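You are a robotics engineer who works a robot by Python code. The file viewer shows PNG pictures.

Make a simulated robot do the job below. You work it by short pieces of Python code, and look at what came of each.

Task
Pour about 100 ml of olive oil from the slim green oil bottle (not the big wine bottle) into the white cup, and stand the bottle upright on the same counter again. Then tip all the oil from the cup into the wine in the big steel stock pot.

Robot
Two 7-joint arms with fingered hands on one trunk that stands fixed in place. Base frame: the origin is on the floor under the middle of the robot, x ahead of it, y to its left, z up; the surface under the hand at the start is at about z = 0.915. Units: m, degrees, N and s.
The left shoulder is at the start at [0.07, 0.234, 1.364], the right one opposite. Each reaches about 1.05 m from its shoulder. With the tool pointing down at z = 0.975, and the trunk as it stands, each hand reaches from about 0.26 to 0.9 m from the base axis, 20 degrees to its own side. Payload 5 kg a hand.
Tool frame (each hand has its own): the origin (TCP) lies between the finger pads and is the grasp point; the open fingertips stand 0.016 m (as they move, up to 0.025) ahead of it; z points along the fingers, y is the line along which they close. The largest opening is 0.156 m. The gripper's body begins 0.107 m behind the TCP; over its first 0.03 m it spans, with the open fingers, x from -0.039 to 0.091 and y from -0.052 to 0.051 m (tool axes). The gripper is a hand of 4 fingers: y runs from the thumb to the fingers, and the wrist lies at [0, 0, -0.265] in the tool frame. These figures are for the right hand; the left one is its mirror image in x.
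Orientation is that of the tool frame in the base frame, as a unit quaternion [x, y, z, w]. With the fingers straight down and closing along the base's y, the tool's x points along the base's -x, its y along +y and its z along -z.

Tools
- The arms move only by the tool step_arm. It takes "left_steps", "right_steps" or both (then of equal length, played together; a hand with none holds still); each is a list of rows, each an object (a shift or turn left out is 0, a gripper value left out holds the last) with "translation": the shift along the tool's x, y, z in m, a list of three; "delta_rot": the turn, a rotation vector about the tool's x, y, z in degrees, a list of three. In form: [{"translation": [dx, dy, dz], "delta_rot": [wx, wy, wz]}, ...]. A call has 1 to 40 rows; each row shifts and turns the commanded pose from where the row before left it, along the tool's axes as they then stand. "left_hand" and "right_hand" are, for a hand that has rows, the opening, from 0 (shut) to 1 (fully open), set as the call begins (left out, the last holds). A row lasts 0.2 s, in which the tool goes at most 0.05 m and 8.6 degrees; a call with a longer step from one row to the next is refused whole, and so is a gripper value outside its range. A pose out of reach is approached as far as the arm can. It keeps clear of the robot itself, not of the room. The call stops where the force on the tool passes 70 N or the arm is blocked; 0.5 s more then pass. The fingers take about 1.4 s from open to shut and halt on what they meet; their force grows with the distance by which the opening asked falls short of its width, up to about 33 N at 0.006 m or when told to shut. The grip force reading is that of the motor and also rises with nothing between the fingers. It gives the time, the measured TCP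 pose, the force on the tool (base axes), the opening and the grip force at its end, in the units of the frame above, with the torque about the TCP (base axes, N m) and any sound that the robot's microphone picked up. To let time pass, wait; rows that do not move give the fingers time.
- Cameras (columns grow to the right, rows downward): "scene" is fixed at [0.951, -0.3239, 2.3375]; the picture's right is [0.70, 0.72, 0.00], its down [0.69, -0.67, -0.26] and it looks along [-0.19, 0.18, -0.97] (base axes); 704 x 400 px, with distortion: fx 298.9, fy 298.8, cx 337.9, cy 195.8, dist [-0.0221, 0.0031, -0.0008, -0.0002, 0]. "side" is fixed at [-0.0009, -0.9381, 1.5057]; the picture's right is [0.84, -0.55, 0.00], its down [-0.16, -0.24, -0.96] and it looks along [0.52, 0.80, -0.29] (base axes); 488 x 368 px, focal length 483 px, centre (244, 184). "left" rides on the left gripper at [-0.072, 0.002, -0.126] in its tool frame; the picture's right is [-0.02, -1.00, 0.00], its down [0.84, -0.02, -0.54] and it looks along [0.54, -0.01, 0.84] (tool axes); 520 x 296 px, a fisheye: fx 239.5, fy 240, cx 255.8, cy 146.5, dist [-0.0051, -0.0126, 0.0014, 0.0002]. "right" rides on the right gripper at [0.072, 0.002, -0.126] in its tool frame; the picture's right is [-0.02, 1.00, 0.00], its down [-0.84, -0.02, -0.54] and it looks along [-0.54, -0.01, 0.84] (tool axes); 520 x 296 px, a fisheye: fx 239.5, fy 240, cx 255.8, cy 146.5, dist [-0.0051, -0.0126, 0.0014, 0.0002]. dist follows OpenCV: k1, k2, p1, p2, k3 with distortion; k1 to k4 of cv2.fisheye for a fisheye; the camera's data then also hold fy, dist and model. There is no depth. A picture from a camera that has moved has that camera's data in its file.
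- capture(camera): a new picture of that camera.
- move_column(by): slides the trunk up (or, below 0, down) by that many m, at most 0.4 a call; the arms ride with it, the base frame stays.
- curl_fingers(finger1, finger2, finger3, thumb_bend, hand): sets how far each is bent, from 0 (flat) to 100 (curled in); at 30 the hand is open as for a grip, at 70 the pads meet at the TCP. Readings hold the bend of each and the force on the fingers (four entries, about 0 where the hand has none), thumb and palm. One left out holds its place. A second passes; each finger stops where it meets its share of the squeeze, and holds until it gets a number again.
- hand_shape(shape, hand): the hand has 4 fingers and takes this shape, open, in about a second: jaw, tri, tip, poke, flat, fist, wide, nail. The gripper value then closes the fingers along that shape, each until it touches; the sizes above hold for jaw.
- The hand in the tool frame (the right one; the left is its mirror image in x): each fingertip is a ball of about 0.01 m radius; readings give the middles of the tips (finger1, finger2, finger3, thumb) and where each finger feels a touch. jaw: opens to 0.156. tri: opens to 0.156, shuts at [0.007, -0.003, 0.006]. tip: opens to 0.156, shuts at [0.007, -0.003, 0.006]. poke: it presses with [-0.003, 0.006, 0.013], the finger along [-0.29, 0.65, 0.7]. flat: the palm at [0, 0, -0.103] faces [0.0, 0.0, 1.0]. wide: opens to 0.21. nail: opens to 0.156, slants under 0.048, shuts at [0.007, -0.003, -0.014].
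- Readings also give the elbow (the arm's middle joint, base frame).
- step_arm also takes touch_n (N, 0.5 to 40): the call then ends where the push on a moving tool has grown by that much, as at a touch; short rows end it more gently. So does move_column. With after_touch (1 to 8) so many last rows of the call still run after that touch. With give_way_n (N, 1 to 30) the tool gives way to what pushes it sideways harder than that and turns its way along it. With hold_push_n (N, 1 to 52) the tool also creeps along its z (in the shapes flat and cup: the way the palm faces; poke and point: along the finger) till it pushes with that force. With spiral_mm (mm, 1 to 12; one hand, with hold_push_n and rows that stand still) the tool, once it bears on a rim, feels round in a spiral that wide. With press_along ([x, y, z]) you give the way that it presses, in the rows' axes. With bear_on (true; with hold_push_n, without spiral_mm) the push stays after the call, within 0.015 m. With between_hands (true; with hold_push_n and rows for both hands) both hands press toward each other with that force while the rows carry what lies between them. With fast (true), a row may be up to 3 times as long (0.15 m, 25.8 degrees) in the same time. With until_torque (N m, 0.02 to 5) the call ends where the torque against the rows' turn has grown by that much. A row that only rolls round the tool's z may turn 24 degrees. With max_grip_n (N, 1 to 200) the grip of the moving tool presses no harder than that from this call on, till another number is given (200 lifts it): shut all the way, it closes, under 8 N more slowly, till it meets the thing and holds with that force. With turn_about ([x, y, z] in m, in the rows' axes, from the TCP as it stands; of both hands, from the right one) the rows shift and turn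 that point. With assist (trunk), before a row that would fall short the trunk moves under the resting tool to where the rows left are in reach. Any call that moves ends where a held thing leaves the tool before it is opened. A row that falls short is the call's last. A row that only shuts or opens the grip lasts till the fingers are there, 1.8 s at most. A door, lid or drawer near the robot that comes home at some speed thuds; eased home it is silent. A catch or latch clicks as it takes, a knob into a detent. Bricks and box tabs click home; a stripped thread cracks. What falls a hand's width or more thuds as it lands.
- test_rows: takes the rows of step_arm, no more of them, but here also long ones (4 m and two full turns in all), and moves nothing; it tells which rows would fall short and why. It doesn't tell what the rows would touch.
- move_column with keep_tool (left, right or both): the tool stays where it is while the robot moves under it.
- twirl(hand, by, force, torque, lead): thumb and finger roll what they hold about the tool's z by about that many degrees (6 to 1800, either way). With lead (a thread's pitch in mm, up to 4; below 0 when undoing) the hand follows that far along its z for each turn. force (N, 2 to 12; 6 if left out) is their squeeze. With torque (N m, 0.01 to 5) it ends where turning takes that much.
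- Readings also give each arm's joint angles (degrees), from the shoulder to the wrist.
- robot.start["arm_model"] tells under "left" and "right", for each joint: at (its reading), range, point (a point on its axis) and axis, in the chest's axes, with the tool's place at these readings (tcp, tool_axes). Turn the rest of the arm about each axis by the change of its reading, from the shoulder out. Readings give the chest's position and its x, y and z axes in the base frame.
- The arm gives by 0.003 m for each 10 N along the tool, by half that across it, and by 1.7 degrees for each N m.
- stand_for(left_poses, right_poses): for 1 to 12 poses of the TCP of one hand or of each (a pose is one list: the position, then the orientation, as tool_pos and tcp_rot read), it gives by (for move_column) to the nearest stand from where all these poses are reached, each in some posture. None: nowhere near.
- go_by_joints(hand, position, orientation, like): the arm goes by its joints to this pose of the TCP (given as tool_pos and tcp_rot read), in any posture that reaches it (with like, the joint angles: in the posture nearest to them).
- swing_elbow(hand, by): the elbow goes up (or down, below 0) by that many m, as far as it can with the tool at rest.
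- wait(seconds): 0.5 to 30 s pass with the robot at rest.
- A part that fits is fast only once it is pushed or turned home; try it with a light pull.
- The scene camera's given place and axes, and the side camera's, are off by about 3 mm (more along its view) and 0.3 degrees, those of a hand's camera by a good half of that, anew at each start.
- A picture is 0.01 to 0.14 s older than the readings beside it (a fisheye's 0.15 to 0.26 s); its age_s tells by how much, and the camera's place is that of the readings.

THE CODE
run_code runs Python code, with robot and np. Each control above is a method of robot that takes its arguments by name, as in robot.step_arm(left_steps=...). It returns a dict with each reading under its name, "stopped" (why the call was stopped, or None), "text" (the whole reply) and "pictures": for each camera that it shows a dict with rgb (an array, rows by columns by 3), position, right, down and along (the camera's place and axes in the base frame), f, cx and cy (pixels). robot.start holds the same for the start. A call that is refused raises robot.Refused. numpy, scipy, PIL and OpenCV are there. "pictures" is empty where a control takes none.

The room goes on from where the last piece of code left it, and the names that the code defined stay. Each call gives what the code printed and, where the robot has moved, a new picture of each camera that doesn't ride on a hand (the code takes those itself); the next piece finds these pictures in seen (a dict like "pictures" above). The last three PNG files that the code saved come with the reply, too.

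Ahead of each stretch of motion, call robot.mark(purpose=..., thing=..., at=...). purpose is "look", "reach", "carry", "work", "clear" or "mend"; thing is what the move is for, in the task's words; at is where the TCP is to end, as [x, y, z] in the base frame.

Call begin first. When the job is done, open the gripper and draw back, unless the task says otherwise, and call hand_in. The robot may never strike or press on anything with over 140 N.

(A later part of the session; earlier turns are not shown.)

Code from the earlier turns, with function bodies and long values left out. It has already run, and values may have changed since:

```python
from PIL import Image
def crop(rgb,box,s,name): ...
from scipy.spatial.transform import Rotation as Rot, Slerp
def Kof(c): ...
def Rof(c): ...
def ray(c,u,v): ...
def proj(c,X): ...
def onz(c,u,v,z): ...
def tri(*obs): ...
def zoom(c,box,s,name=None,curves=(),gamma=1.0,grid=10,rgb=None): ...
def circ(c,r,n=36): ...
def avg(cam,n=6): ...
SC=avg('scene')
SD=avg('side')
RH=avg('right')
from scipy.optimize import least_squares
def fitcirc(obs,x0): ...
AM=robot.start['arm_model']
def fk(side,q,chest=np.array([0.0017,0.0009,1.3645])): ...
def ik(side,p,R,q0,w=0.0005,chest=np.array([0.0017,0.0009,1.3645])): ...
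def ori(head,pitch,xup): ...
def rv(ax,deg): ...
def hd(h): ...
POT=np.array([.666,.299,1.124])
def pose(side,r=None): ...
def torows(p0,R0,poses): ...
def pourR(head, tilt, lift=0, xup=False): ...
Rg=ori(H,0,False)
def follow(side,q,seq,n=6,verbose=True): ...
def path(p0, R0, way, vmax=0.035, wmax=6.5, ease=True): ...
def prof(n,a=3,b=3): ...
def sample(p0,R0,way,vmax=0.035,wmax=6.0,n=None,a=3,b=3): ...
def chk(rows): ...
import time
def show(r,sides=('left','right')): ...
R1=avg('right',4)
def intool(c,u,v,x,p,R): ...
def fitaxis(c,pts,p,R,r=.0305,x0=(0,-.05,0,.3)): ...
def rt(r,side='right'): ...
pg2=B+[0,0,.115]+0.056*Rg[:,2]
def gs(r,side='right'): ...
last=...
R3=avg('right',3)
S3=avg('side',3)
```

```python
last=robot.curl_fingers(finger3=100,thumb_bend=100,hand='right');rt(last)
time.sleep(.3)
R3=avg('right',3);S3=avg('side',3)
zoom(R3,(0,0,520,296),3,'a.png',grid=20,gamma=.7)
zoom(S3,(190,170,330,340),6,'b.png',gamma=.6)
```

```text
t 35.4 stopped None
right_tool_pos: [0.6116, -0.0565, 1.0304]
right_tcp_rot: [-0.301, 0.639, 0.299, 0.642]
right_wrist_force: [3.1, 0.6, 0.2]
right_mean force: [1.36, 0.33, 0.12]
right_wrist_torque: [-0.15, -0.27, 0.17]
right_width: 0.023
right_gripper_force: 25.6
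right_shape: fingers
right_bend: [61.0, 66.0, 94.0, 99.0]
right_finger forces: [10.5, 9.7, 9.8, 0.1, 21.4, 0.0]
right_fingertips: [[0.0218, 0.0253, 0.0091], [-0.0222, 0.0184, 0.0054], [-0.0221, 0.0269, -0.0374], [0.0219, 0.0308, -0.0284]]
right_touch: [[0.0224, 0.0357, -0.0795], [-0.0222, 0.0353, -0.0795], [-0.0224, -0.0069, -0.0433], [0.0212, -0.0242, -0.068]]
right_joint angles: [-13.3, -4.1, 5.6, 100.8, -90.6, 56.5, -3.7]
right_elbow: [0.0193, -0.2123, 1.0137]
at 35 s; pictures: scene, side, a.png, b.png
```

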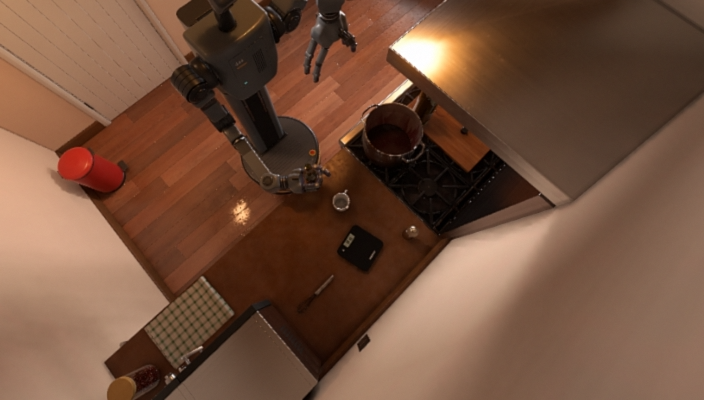

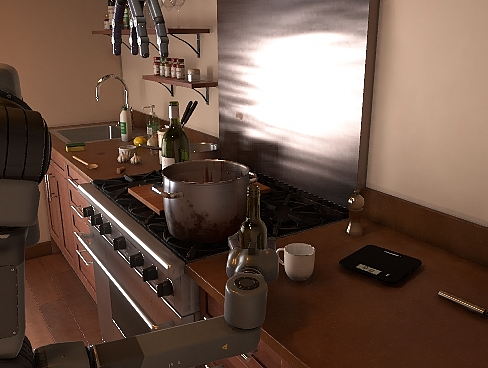

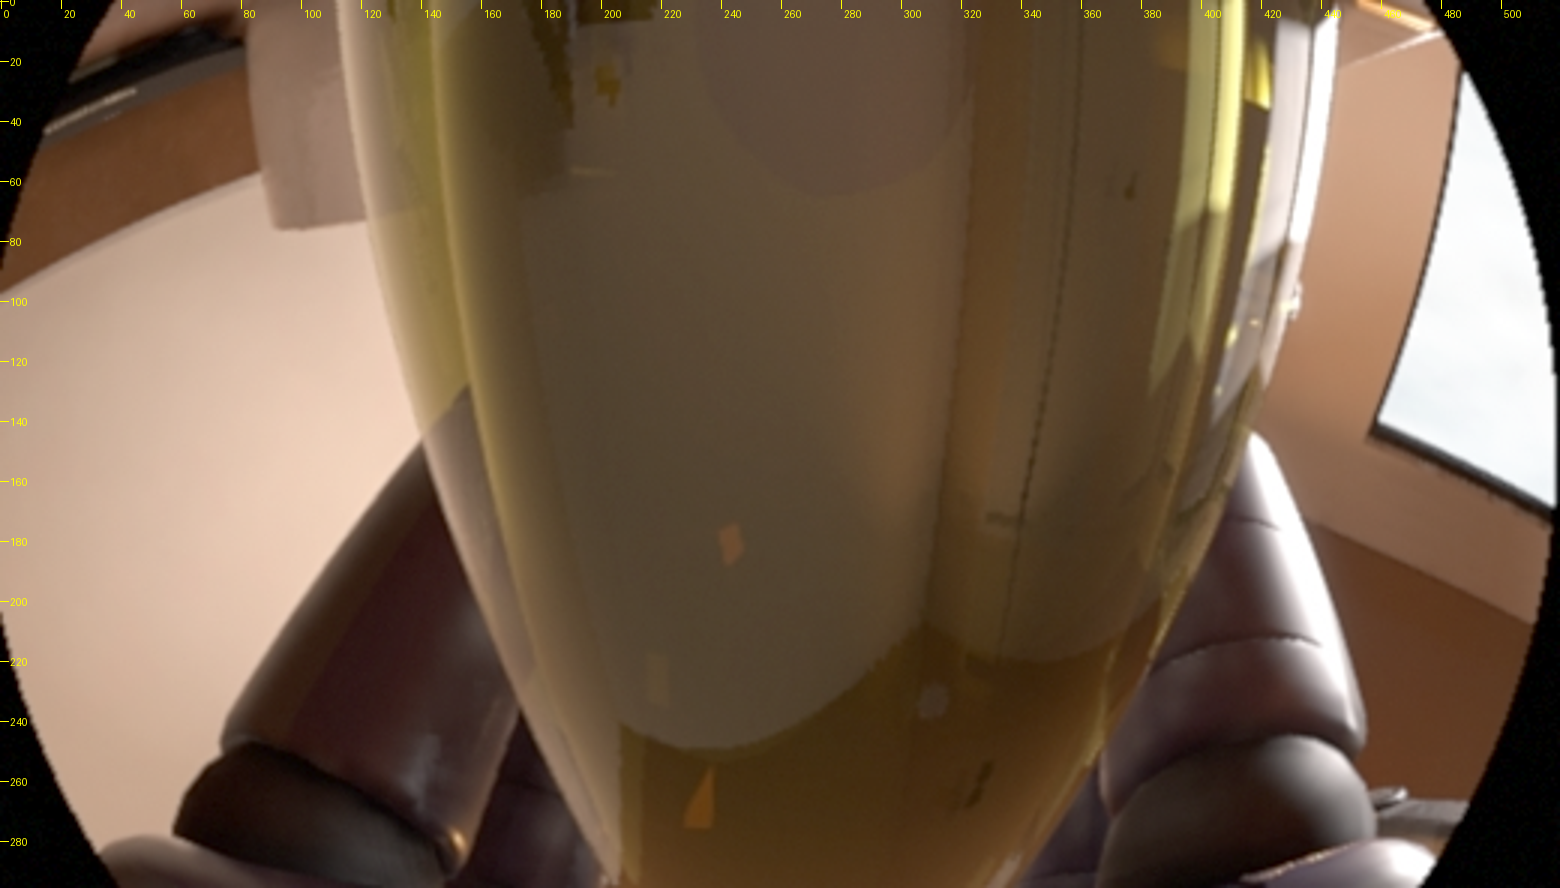

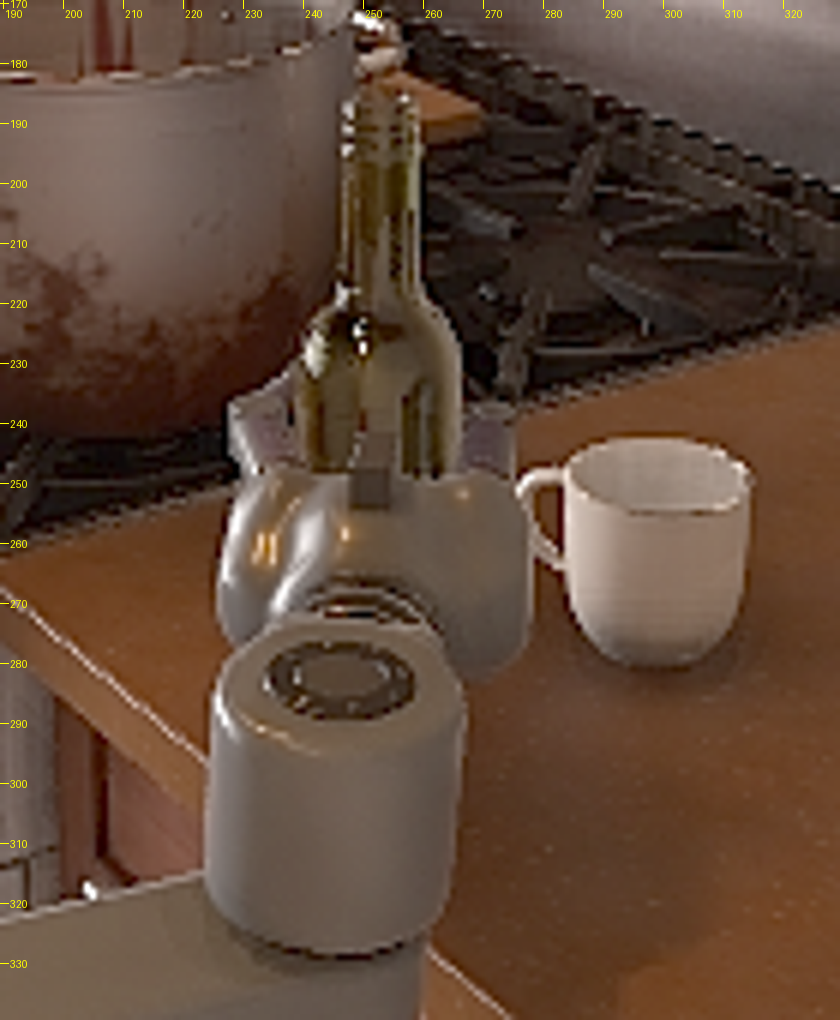

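```python
S3b=S3;R3b=R3
cmdR=(pg2,Rg)
pl=pg2+[0,0,.04]
ps=sample(*cmdR,[(pl,Rg)],vmax=0.012,a=2,b=2);rows=torows(*cmdR,ps)+[{}]*4
robot.mark(purpose='carry',thing='slim green oil bottle',at=pl.round(3).tolist())
last=robot.step_arm(right_steps=rows);cmdR=ps[-1] if last['stopped'] is None else pose('right');rt(last)
R4=avg('right',3);S4=avg('side',3);C4=avg('scene',3)
zoom(R4,(0,0,520,296),3,'a.png',grid=20,gamma=.7)
a=zoom(S3b,(215,150,300,300),7,gamma=.6);b=zoom(S4,(215,150,300,300),7,gamma=.6);Image.fromarray(np.hstack([np.array(a),np.array(b)])).save('b.png')
# volume left in the bottle against tilt
hs=np.linspace(.008,.278,541);rr=np.interp(hs,[0,.175,.19,.203,.213,.278],[.028,.028,.0255,.018,.0105,.0105])
def vleft(t):
    t=np.radians(t);d=-.0105+(.278-hs)/np.tan(t);u=np.clip(d/rr,-1,1)
    return (rr**2*(np.pi-np.arccos(u)+u*np.sqrt(1-u*u))).sum()*(hs[1]-hs[0])*1e6
print({t:round(vleft(t)) for t in (50,60,70,75,78,80,81,82,83,84,85,86,87,88,89,90)})
```

```text
t 37.3 stopped None
right_tool_pos: [0.6124, -0.055, 1.0699]
right_tcp_rot: [-0.297, 0.639, 0.301, 0.643]
right_wrist_force: [-0.3, 0.2, -6.7]
right_mean force: [0.08, -0.36, -6.04]
right_wrist_torque: [0.3, -0.32, 0.0]
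right_width: 0.0238
right_gripper_force: 23.2
right_shape: fingers
right_bend: [61.0, 67.0, 94.0, 98.0]
right_finger forces: [10.8, 7.2, 6.8, 0.1, 21.0, 0.1]
right_fingertips: [[0.0218, 0.0253, 0.0091], [-0.0222, 0.0163, 0.0062], [-0.0222, 0.0253, -0.0385], [0.0226, 0.0314, -0.0297]]
right_touch: [[0.0219, 0.0355, -0.0789], [-0.0221, 0.034, -0.08], [-0.0221, 0.0195, -0.0434], [0.022, -0.0247, -0.068]]
right_joint angles: [-13.0, -3.3, 5.4, 105.8, -93.2, 56.0, 2.9]
right_elbow: [0.0254, -0.2183, 1.0185]
right joints allow a turn about the tool's z of: [160.0, -170.0]
{50: 490, 60: 488, 70: 483, 75: 465, 78: 442, 80: 416, 81: 399, 82: 376, 83: 349, 84: 319, 85: 287, 86: 254, 87: 220, 88: 187, 89: 155, 90: 123}
at 37 s; pictures: scene, side, a.png, b.png
```

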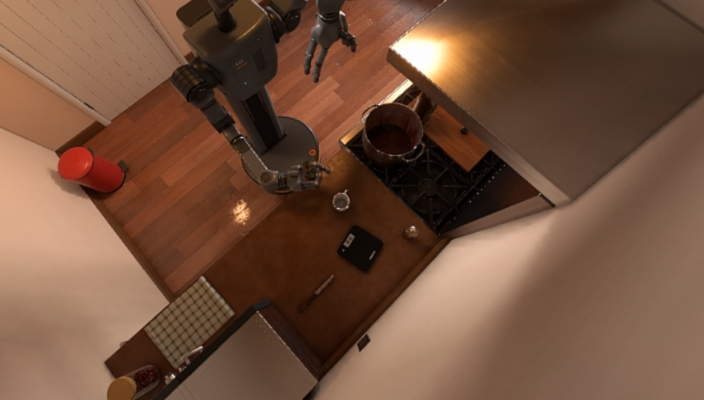

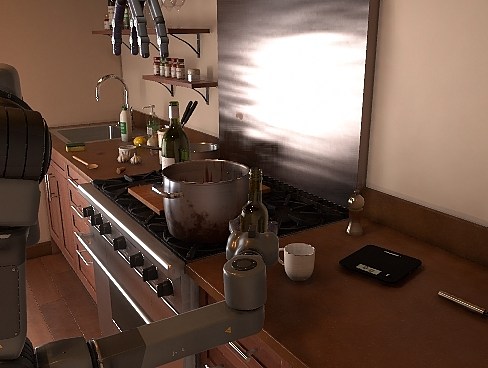

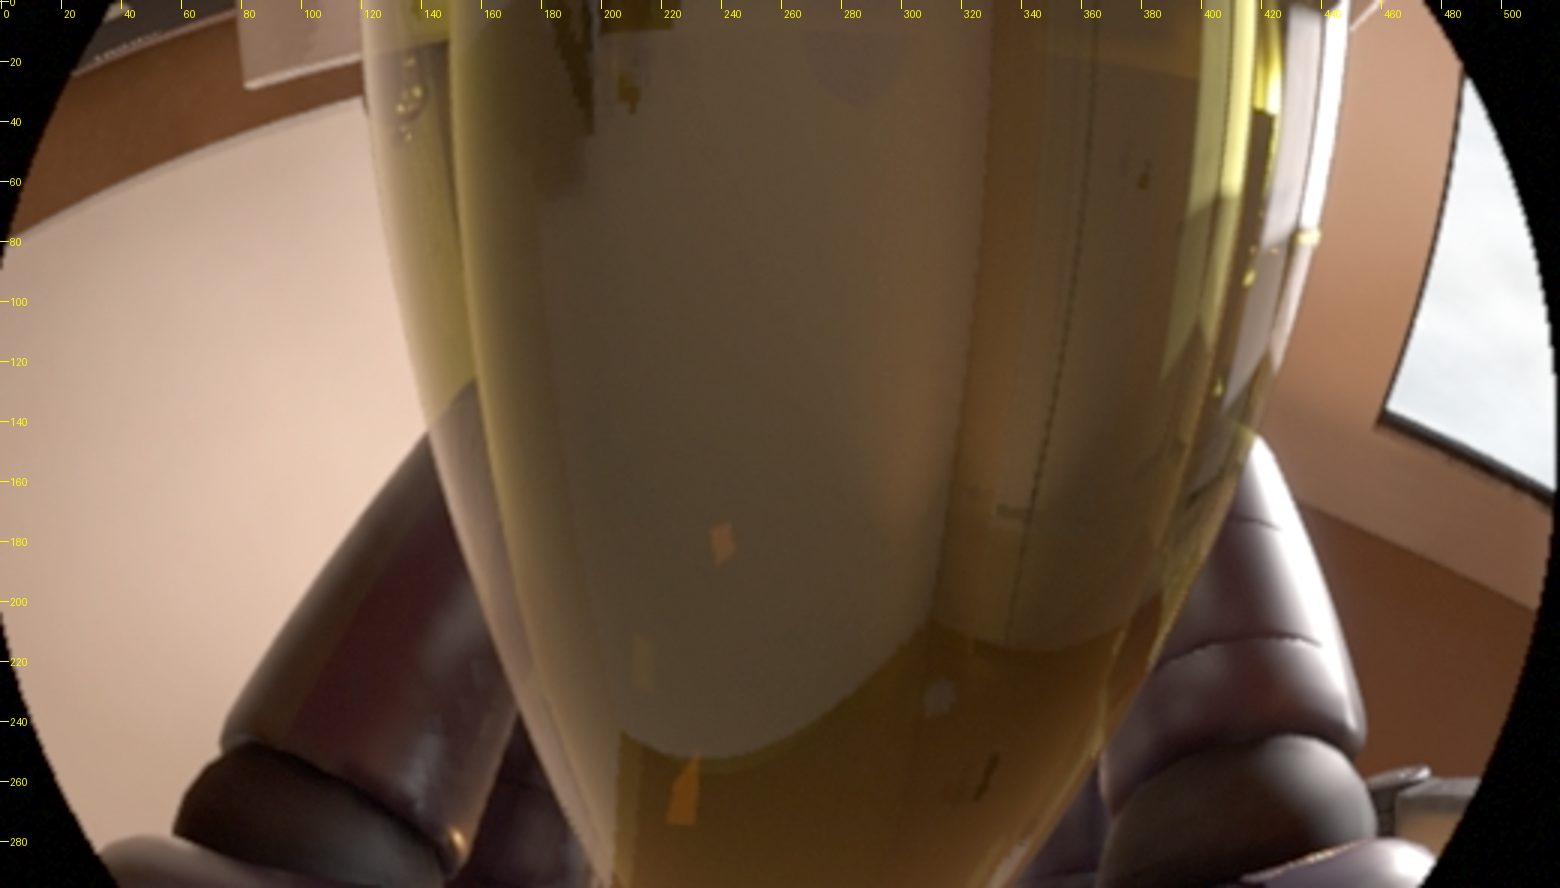

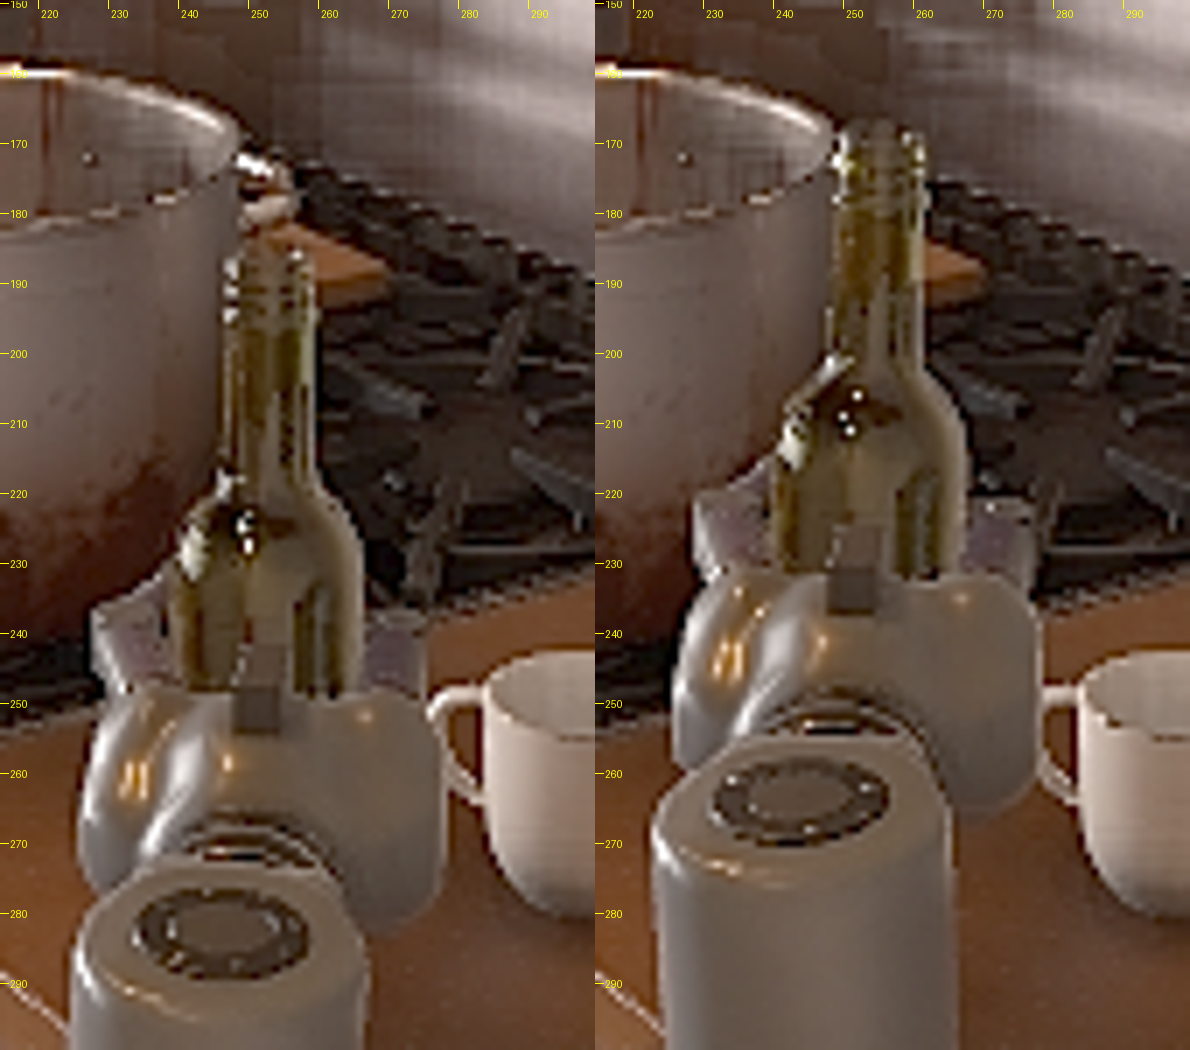

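```python
pR4,RR4=pose('right')
x,f=fitaxis(R4,[(120,10),(124,60),(141,140),(171,230),(195,280),(449,10),(440,70),(420,135),(371,235),(343,280)],pR4,RR4,x0=(0.005,-.07,0,0));print(x,f,np.degrees(np.arctan(x[2:])))
def axes(side,q):
    m=AM[side];R=np.eye(3);out=[]
    for i in range(7):
        a=np.array(m['axis'][i]);out.append(R@a);R=R@Rot.from_rotvec(a/np.linalg.norm(a)*np.radians(q[i]-m['at'][i])).as_matrix()
    return np.array(out)
print('right j6 axis',axes('right',last['right_joint angles'])[5])
# side camera correction from the bottle top at the start
print('top in side',proj(SD,[.5745,-.0985,1.193]),'seen (255.5,185)')
for ax in [np.array([1,x[2],x[3]])]:
    tp=pR4+RR4@(np.array([0,x[0],x[1]])-.163*ax);print(tp,proj(S4,tp),proj(C4,tp),proj(SC,[.5745,-.0985,1.193]))
zoom(C4,(270,140,370,220),8,'b.png',gamma=.6)
zoom(avg('left',3),(0,0,520,296),2,'a.png',gamma=.7,grid=20)
```

```text
[ 0.0053 -0.0753  0.0346 -0.0211] [-0.3  0.1  0.1  0.3 -0.2 -0.1  0.1  0.  -0.2  0.1] [ 1.9831 -1.2081]
right j6 axis [-0.0418  0.0256  0.9988]
top in side [[254.0703 185.7895]] seen (255.5,185)
[ 0.5661 -0.1115  1.2324] [[254.3606 170.4025]] [[308.4528 164.8721]] [[313.1343 167.6506]]
at 37 s; pictures: b.png, a.png
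```

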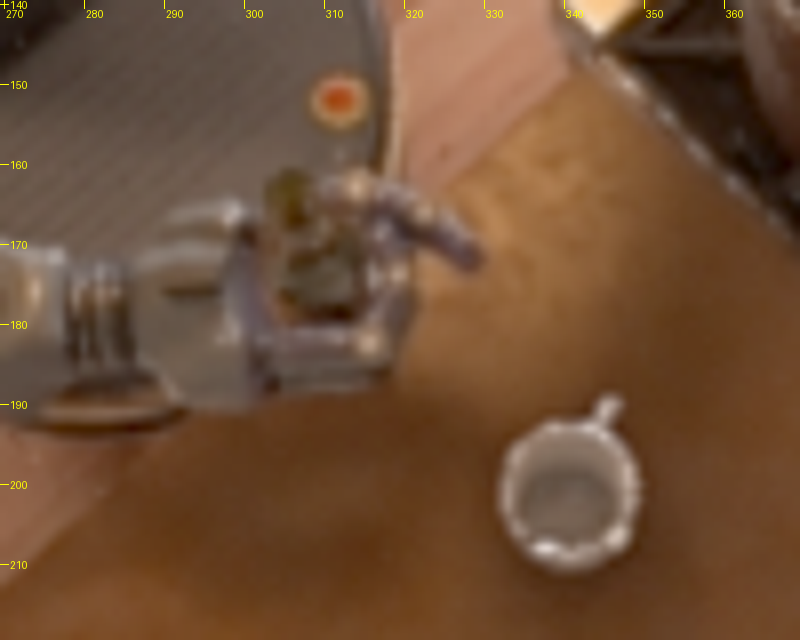

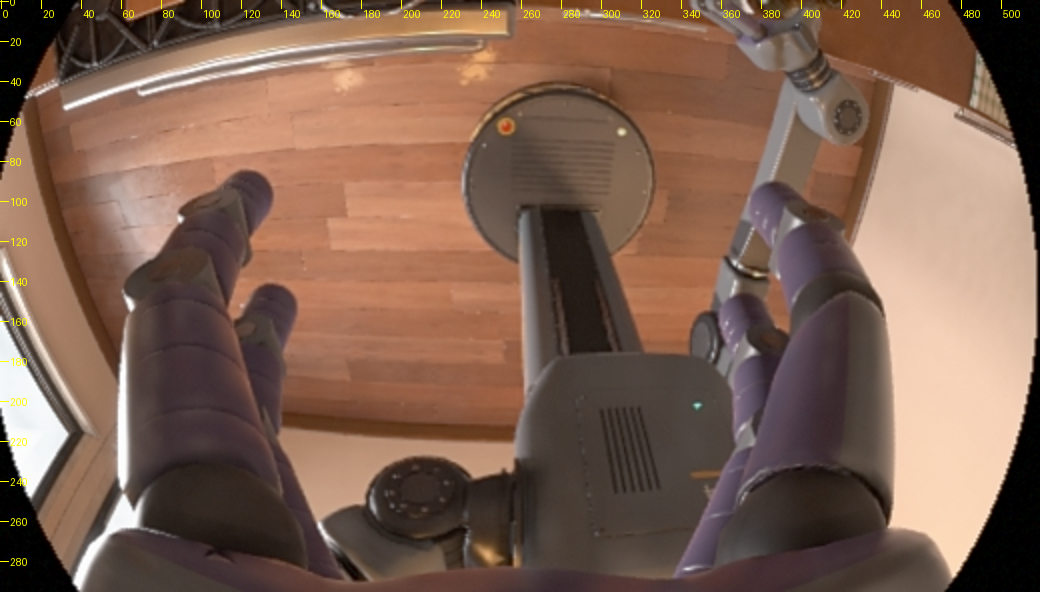

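```python
LIP=np.array([-.163,-.0003,-.072]);BUP=-np.array([1,.0346,-.021]);BUP/=np.linalg.norm(BUP)
C=np.array([.722,-.078,.915])
def armpts(side,q):
    p,R,J=fk(side,q);a=axes(side,q)[5]*(1 if side=='left' else -1);W=J[5];E=J[3]
    u=np.cross(a,[0,0,1.]);u/=np.linalg.norm(u);v=np.cross(a,u);t=np.linspace(0,2*np.pi,16,endpoint=False)
    pts=[W+a*s+.042*(np.outer(np.cos(t),u)+np.outer(np.sin(t),v)) for s in np.linspace(-.045,.097,6)]
    f=W+a*.065-E;f/=np.linalg.norm(f);u=np.cross(f,a);u/=np.linalg.norm(u);v=np.cross(f,u)
    pts+=[E+(W+a*.065-E)*s+.04*(np.outer(np.cos(t),u)+np.outer(np.sin(t),v)) for s in np.linspace(0,1,12)]
    sg=1 if side=='right' else -1
    box=np.array([[x*sg,y,z] for x in np.linspace(-.042,.091,5) for y in (-.055,0,.055) for z in (-.165,-.135,-.107)])
    fing=np.array([[x,y,z] for x in (-.034,.034) for y in (-.07,.07) for z in (-.09,-.06,-.03,0)])
    return np.vstack(pts),p+np.vstack([box,fing])@R.T
def dpot(X):
    r=np.linalg.norm(X[:,:2]-POT[:2],axis=1);d=np.hypot(r-.131,np.maximum(X[:,2]-POT[2],0))
    hnd=np.array([[POT[0]+s*x,POT[1]+y,1.10] for s in(-1,1) for x,y in((.14,.045),(.165,.035),(.17,0),(.165,-.035),(.14,-.045))])
    return min(d.min(),np.linalg.norm(X[:,None]-hnd[None],axis=2).min()-.006)
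def dbot(X,Bp):
    r=np.linalg.norm(X[:,:2]-Bp[:2],axis=1);rad=np.interp(X[:,2],[1.1,1.13],[.031,.015]);return np.hypot(np.maximum(r-rad,0),np.maximum(X[:,2]-1.194,0)).min()
def cupgrasp(h,p,hh=.046):
    R=ori(h,p,False);return C+[0,0,hh]-.010*R[:,2],R
for h,p in ((-40,35),(-40,45),(-45,40),(-45,50),(-50,50),(-50,58),(-40,55)):
    pc,Rc=cupgrasp(h,p);out=[]
    for q0 in ([10,0,0,90,0,60,0],[10,30,0,90,0,60,0],[10,70,0,90,0,60,0]):
        q,e=ik('left',pc,Rc,q0);A,Hh=armpts('left',q)
        q2,e2=ik('left',pc-.115*Rc[:,2],Rc,q);A2,H2=armpts('left',q2)
        out.append((q.round().astype(int).tolist(),round(e,3),round(dpot(np.vstack([A,Hh])),3),round(dpot(np.vstack([A2,H2])),3),round(dbot(np.vstack([A,Hh]),np.array([.575,-.135])),3)))
    print(h,p);[print('    ',o) for o in out]
```

```text
-40 35
     ([4, -23, -14, 99, 6, -60, 56], np.float64(0.001), np.float64(0.07), np.float64(0.068), np.float64(0.037))
     ([5, -18, -17, 100, 8, -59, 61], np.float64(0.001), np.float64(0.072), np.float64(0.068), np.float64(0.037))
     ([41, 33, -58, 91, -138, 37, -79], np.float64(0.001), np.float64(0.015), np.float64(0.047), np.float64(0.037))
-40 45
     ([10, -23, -16, 96, 0, -70, 63], np.float64(0.001), np.float64(0.098), np.float64(0.074), np.float64(0.037))
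     ([10, -23, -16, 96, 0, -70, 63], np.float64(0.001), np.float64(0.098), np.float64(0.074), np.float64(0.037))
     ([50, 31, -64, 88, -132, 47, -78], np.float64(0.001), np.float64(0.025), np.float64(0.074), np.float64(0.037))
-45 40
     ([9, -23, -12, 97, 7, -69, 54], np.float64(0.001), np.float64(0.064), np.float64(0.05), np.float64(0.044))
     ([10, -15, -18, 98, 12, -67, 61], np.float64(0.001), np.float64(0.067), np.float64(0.05), np.float64(0.044))
     ([46, 33, -61, 88, -126, 39, -89], np.float64(0.001), np.float64(0.004), np.float64(0.05), np.float64(0.044))
-45 50
     ([15, -23, -14, 92, 1, -77, 60], np.float64(0.001), np.float64(0.093), np.float64(0.07), np.float64(0.044))
     ([15, -23, -14, 92, 1, -77, 60], np.float64(0.001), np.float64(0.093), np.float64(0.07), np.float64(0.044))
     ([54, 30, -66, 84, -122, 50, -87], np.float64(0.001), np.float64(0.025), np.float64(0.07), np.float64(0.044))
-50 50
     ([16, -23, -12, 91, 5, -80, 54], np.float64(0.001), np.float64(0.08), np.float64(0.058), np.float64(0.048))
     ([17, -20, -15, 92, 7, -79, 57], np.float64(0.001), np.float64(0.078), np.float64(0.058), np.float64(0.048))
     ([54, 30, -66, 81, -117, 49, -96], np.float64(0.001), np.float64(0.015), np.float64(0.058), np.float64(0.048))
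-50 58
     ([22, -23, -14, 86, 1, -86, 58], np.float64(0.001), np.float64(0.101), np.float64(0.086), np.float64(0.048))
     ([22, -23, -14, 86, 1, -86, 58], np.float64(0.001), np.float64(0.101), np.float64(0.086), np.float64(0.048))
     ([60, 26, -70, 77, -114, 57, -95], np.float64(0.001), np.float64(0.039), np.float64(0.086), np.float64(0.048))
-40 55
     ([17, -23, -17, 90, -4, -80, 68], np.float64(0.001), np.float64(0.114), np.float64(0.095), np.float64(0.038))
     ([17, -23, -17, 90, -4, -80, 68], np.float64(0.001), np.float64(0.114), np.float64(0.095), np.float64(0.038))
     ([58, 27, -69, 82, -125, 56, -79], np.float64(0.001), np.float64(0.045), np.float64(0.095), np.float64(0.038))
at 37 s; pictures: none, as the robot has not moved
```

```python
def fitcirc(obs,x0):
    def res(x):
        out=[]
        for c,pts in obs:
            pr=proj(c,circ(x[:3],x[3],1440))
            for p in pts: out.append(np.min(np.linalg.norm(pr-np.array(p),axis=1)))
        return out
    s=least_squares(res,x0,diff_step=3e-4,x_scale=.01);return s.x,np.round(s.fun,1)
print(fitcirc([(RH,[(281,126),(312.4,124),(296,139.7),(285,135.5),(308,134.5),(296,112.5)]),(R1,[(161.7,29.3),(212.3,22),(187,26.7)]),(R3b,[(91.5,75),(105,76)]),(R4,[(81,29),(100,25)])],[.722,-.078,.991,.039]))
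print(tri((RH,296.7,125.8),(SD,298.8-1.4,248.5+.8)))
def botpose(h,t,l,lip):
    # tool pose for: hand heading h, bottle tilt t toward the hand's left, hand raised l about the bottle's axis
    a=rv(hd(h),-t)@np.array([0,0,1.]);f=rv(a,l)@hd(h)
    zt=np.array([0,0,1.]);zt=zt-BUP*(BUP@zt);zt/=np.linalg.norm(zt)
    R=np.c_[a,f,np.cross(a,f)]@np.c_[BUP,zt,np.cross(BUP,zt)].T
    return np.array(lip)-R@LIP,R
def botpts(p,R):
    t=np.linspace(0,2*np.pi,16,endpoint=False);u=np.cross(BUP,[0,0,1]);u/=np.linalg.norm(u);v=np.cross(BUP,u)
    X=np.vstack([LIP-BUP*s+r_*(np.outer(np.cos(t),u)+np.outer(np.sin(t),v)) for s,r_ in((0,.0145),(.02,.0145),(.04,.0145),(.065,.0145),(.088,.028),(.105,.031),(.16,.031),(.22,.031),(.278,.031))])
    F=np.array([[x,y,z] for x in(-.034,.034) for y,z in((.062,-.06),(.058,-.015),(.035,.018),(-.05,-.06),(-.03,-.02))]+[[x,y,z] for x in(-.042,.091) for y in(-.055,.055) for z in(-.165,-.107)])
    return p+np.vstack([X,F])@R.T
def dcup(X):
    r=np.linalg.norm(X[:,:2]-C[:2],axis=1);return np.hypot(np.maximum(r-.04,0),np.maximum(X[:,2]-.992,0)).min()
def tiltof(R): return np.degrees(np.arccos((R@BUP)[2]))
HP=12;LF=15
def lipat(t): return np.r_[(C-.012*hd(HP+90))[:2],np.interp(t,[70,76,84,90],[1.085,1.056,1.028,1.024])]
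way=[botpose(36,18,4,[.62,-.125,1.245]),botpose(22,48,10,[.69,-.11,1.175]),botpose(HP,70,LF,lipat(70)),botpose(HP,77,LF,lipat(77))]
ps=sample(*cmdR,way,vmax=.025,wmax=4.0,a=3,b=5);rows=torows(*cmdR,ps);print(chk(rows))
q=np.array(last['right_joint angles'])
for p,R in ps[::2]+[botpose(HP,t,LF,lipat(t)) for t in(80,84,88,91)]:
    X=botpts(p,R);q,e=ik('right',p,R,q);A,_=armpts('right',q)
    print(round(tiltof(R)),(p+R@LIP).round(3),'low',X[:,2].min().round(3),'cup',dcup(X).round(3),'maxx',X[:,0].max().round(3),q.round(),'arm low',A[A[:,0]>.5][:,2].min().round(3) if (A[:,0]>.5).any() else None)
print(robot.test_rows(right_steps=torows(*cmdR,ps+[botpose(HP,t,LF,lipat(t)) for t in(80,84,88,92)]))['text'])
```

```text
(array([ 0.7248, -0.0748,  0.9911,  0.0412]), array([0.1, 0.2, 0. , 0.3, 0. , 0.8, 0.4, 0.3, 0.6, 0.2, 1.3, 0.6, 0.1]))
(array([ 0.7228, -0.0756,  0.9945]), [0.0008, 0.0008])
(25, np.float64(0.023), np.float64(4.1))
2 [ 0.567 -0.112  1.235] low 0.956 cup 0.074 maxx 0.625 [-13.  -3.   6. 106. -94.  56.   3.] arm low None
4 [ 0.581 -0.118  1.242] low 0.963 cup 0.068 maxx 0.655 [ -9.  -3.   7. 104. -94.  54.  -1.] arm low 0.984
11 [ 0.601 -0.124  1.247] low 0.968 cup 0.052 maxx 0.691 [ -5.  -2.   8. 101. -95.  52.  -7.] arm low 0.988
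18 [ 0.621 -0.125  1.245] low 0.971 cup 0.05 maxx 0.722 [ -1.  -1.   9.  97. -96.  50. -12.] arm low 0.988
25 [ 0.64  -0.123  1.235] low 0.971 cup 0.041 maxx 0.749 [  2.   0.  10.  94. -98.  48. -17.] arm low 0.991
33 [ 0.66  -0.119  1.219] low 0.969 cup 0.041 maxx 0.774 [  5.   2.  10.  90. -99.  46. -23.] arm low 0.992
41 [ 0.677 -0.115  1.198] low 0.967 cup 0.061 maxx 0.798 [   8.    3.   10.   87. -101.   43.  -29.] arm low 0.99
48 [ 0.69  -0.11   1.174] low 0.966 cup 0.059 maxx 0.815 [   9.    4.    9.   85. -103.   41.  -34.] arm low 0.987
55 [ 0.703 -0.103  1.148] low 0.965 cup 0.058 maxx 0.828 [  10.    5.    9.   84. -107.   37.  -37.] arm low 0.983
63 [ 0.716 -0.095  1.117] low 0.963 cup 0.065 maxx 0.836 [  10.    6.    8.   84. -113.   34.  -38.] arm low 0.98
70 [ 0.725 -0.09   1.085] low 0.956 cup 0.058 maxx 0.841 [  10.    7.    7.   83. -119.   31.  -39.] arm low 0.975
75 [ 0.725 -0.089  1.062] low 0.947 cup 0.046 maxx 0.843 [  10.    8.    6.   83. -120.   29.  -42.] arm low 0.968
77 [ 0.724 -0.09   1.053] low 0.944 cup 0.038 maxx 0.844 [   9.    8.    6.   82. -120.   29.  -44.] arm low 0.965
80 [ 0.724 -0.09   1.042] low 0.943 cup 0.03 maxx 0.845 [   9.    9.    5.   82. -121.   28.  -45.] arm low 0.964
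84 [ 0.724 -0.09   1.028] low 0.942 cup 0.02 maxx 0.846 [   9.   10.    4.   82. -122.   26.  -47.] arm low 0.964
88 [ 0.724 -0.09   1.025] low 0.953 cup 0.018 maxx 0.847 [   9.   10.    5.   84. -126.   27.  -46.] arm low 0.976
91 [ 0.724 -0.09   1.024] low 0.959 cup 0.018 maxx 0.847 [   9.   10.    5.   85. -130.   27.  -46.] arm low 0.985
every row is in reach
right fingertips at the last pose, as now bent (base frame): [[0.84, -0.255, 0.991], [0.828, -0.212, 0.998], [0.784, -0.223, 1.001], [0.802, -0.264, 0.995]]
at 37 s; pictures: scene, side
```

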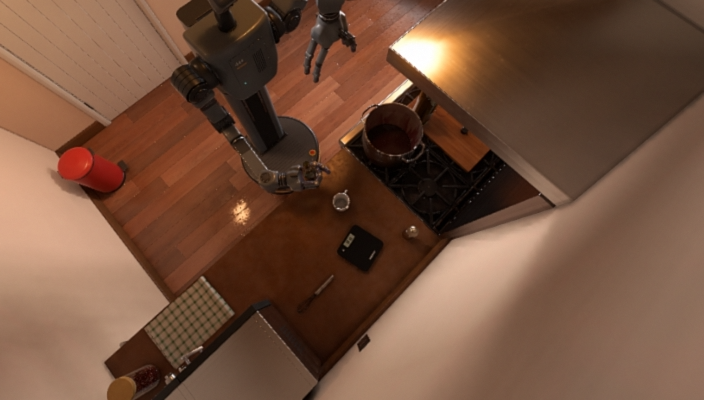

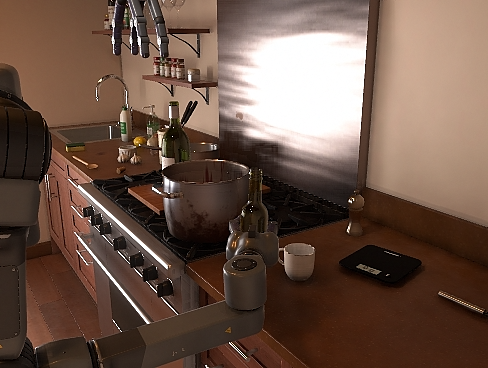

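```python
C=np.array([.724,-.0755,.915])
way=[botpose(36,18,4,[.62,-.125,1.245]),botpose(22,48,10,[.69,-.11,1.175]),botpose(HP,73,LF,lipat(73))]
ps=sample(*cmdR,way,vmax=.025,wmax=4.0,a=3,b=5);rows=torows(*cmdR,ps);print(chk(rows))
robot.mark(purpose='carry',thing='slim green oil bottle to the white cup',at=ps[-1][0].round(3).tolist())
last=robot.step_arm(right_steps=rows);cmdR=ps[-1] if last['stopped'] is None else pose('right');rt(last)
if last['stopped'] is None:
    last=robot.wait(seconds=10);gs(last);print(last['left_mean force']);W0=last['right_mean force'][2]
R5=avg('right',3);S5=avg('side',3);C5=avg('scene',3)
p5,RR5=pose('right');lp=p5+RR5@LIP;print('lip',lp,'tilt',tiltof(RR5))
zoom(R5,(0,0,520,296),3,'a.png',grid=20,gamma=.7)
zoom(S5,(260,190,440,320),6,'b.png',gamma=.6,curves=[lp[None],circ([C[0],C[1],.992],.04)])
zoom(C5,(280,170,380,270),8,'c.png',gamma=.6,curves=[lp[None],circ([C[0],C[1],.992],.04)])
```

```text
(24, np.float64(0.023), np.float64(4.0))
t 42.5 stopped None
right_tool_pos: [0.8332, -0.2184, 1.01]
right_tcp_rot: [0.564, -0.549, 0.291, -0.544]
right_wrist_force: [0.2, 0.2, -6.1]
right_wrist_torque: [0.26, -0.39, -0.05]
right_width: 0.0251
right_gripper_force: 23.4
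right_shape: fingers
right_bend: [61.0, 67.0, 94.0, 98.0]
right_finger forces: [14.4, 5.7, 6.9, 0.0, 19.7, 0.0]
right_fingertips: [[0.0218, 0.0253, 0.0091], [-0.0213, 0.0161, 0.004], [-0.0214, 0.0234, -0.0395], [0.0219, 0.0309, -0.031]]
right_touch: [[0.0234, 0.0363, -0.0797], [-0.022, 0.0337, -0.0801], [-0.0216, 0.0167, -0.0448], [0.0224, -0.0068, -0.0447]]
right_joint angles: [10.5, 6.6, 6.7, 82.1, -120.1, 30.3, -41.0]
right_elbow: [0.1673, -0.2801, 1.0274]
right joints allow a turn about the tool's z of: [60.0, -230.0]
t 52.5 None bend [61.0, 67.0, 94.0, 98.0] ff [14.7, 5.6, 6.9, 0.1, 20.1, 0.0] touch [[0.0237, 0.0356, -0.0798], [-0.0218, 0.0345, -0.0809], [-0.0227, 0.0171, -0.0458], [0.0221, -0.0071, -0.0433]] F [0.04, 0.04, -6.17] T [0.25, -0.43, -0.01]
[0.02, 0.02, 0.0]
lip [ 0.7295 -0.0871  1.0714] tilt 72.77898935238437
at 53 s; pictures: scene, side, a.png, b.png, c.png
```

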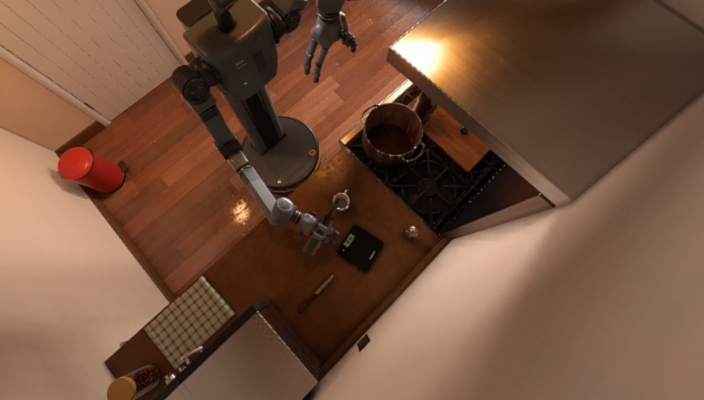

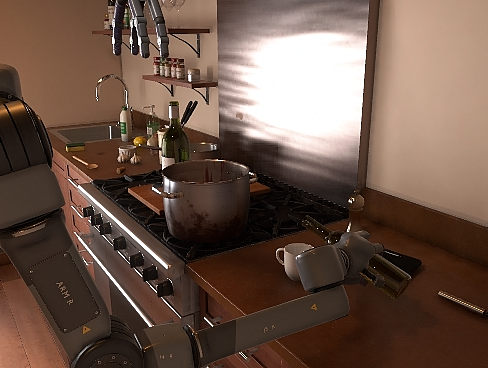

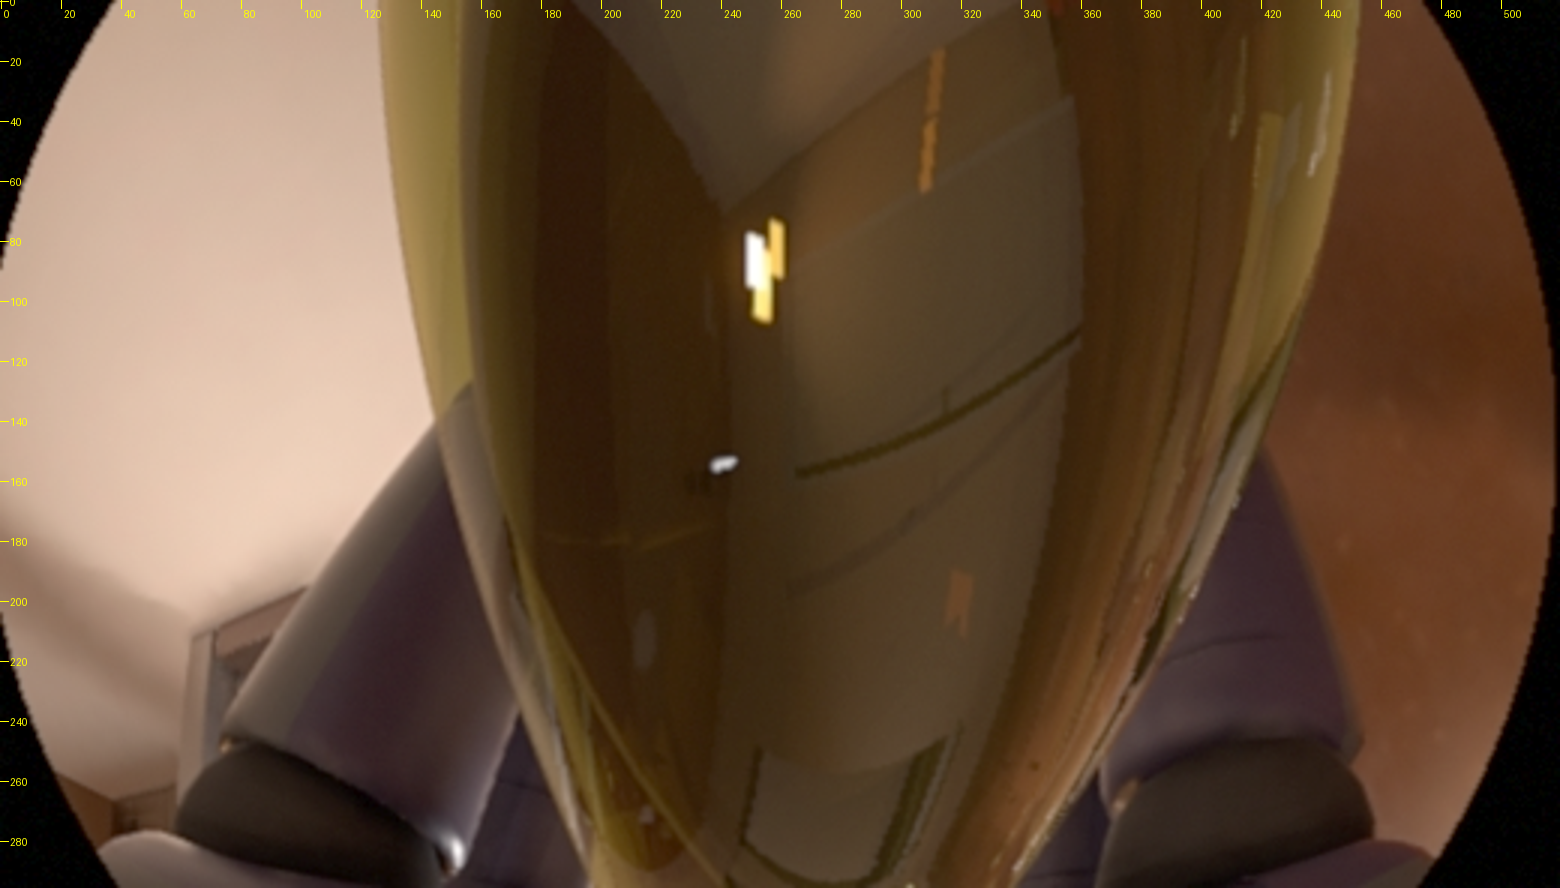

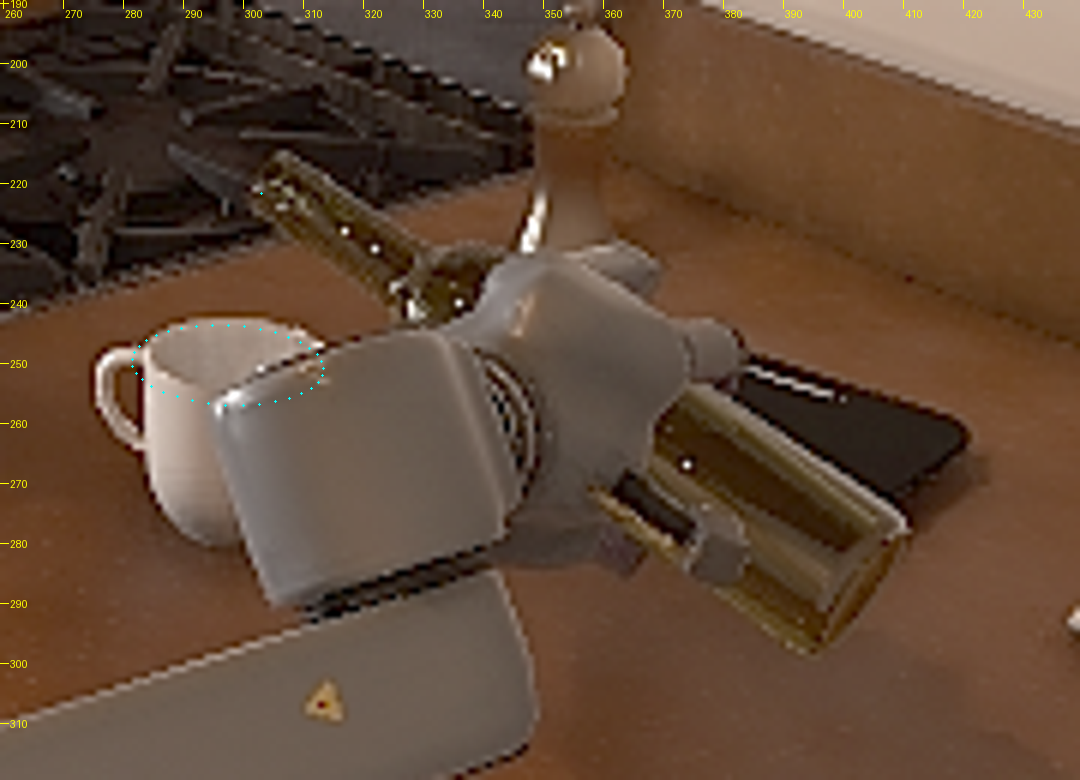

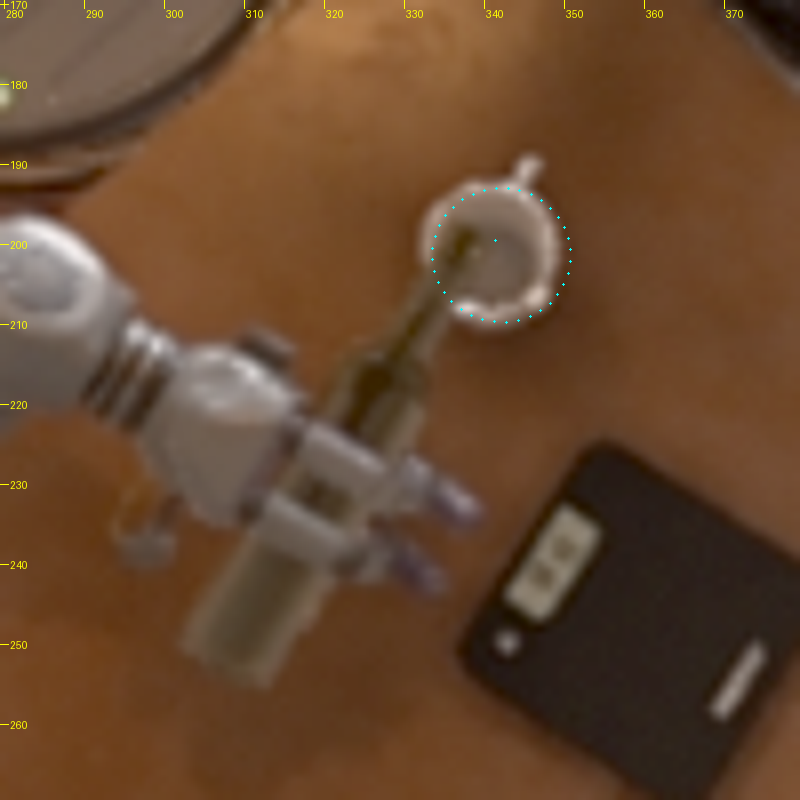

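```python
x,f=fitaxis(R5,[(126.5,10),(130,60),(144,140),(172,230),(194,280),(452,10),(444,70),(420,140),(377,230),(343,280)],p5,RR5,x0=(0.005,-.07,0,0));print(x,f,np.degrees(np.arctan(x[2:])))
def lipat(t): return np.r_[(C-.010*hd(HP+90))[:2],np.interp(t,[70,76,84,90],[1.085,1.056,1.028,1.024])]
tcur=73;LOG=[]
def tiltto(ts,hold=0):
    global cmdR,last,tcur
    ps=[botpose(HP,t,LF,lipat(t)) for t in ts]
    rows=torows(*cmdR,ps)+[{}]*hold
    last=robot.step_arm(right_steps=rows)
    if last['stopped'] is None:
        if ps: cmdR=ps[-1];tcur=ts[-1]
    else: cmdR=pose('right')
    w=last.get('right_mean force');LOG.append((last['clock'],tcur,hold*.2,w and w[2]))
    print('t',last['clock'],last['stopped'],'tilt',tcur,round(tiltof(pose('right')[1]),2),'F',w,'ml',w and round((w[2]-W0)/9.81/.91*1000),'ff',last['right_finger forces'])
def look(n=1):
    global S,Cc,Rr
    S=avg('side',n);Cc=avg('scene',n);Rr=avg('right',n)
    a=zoom(S,(270,215,350,285),9,gamma=.6);b=zoom(Cc,(320,180,360,222),15,gamma=.7);Image.fromarray(np.hstack([np.array(a),np.array(b)])).save('a.png')
    zoom(Rr,(100,0,480,296),3,'b.png',grid=20,gamma=.6)
robot.mark(purpose='work',thing='pour olive oil into the white cup',at=botpose(HP,87,LF,lipat(87))[0].round(3).tolist())
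tiltto([74,76,78,79.7,81,82,82.8,83.5,84.1,84.5],hold=8);look()
```

```text
[ 0.0028 -0.0764  0.0486 -0.0109] [-0.3 -0.   0.2  0.2 -0.2 -0.2  0.2 -0.1  0.1 -0.1] [ 2.7808 -0.6258]
t 56.2 None tilt 84.5 84.45 F [0.07, 0.01, -6.38] ml -24 ff [15.0, 5.8, 6.8, 0.0, 20.2, 0.0]
at 56 s; pictures: scene, side, a.png, b.png
```

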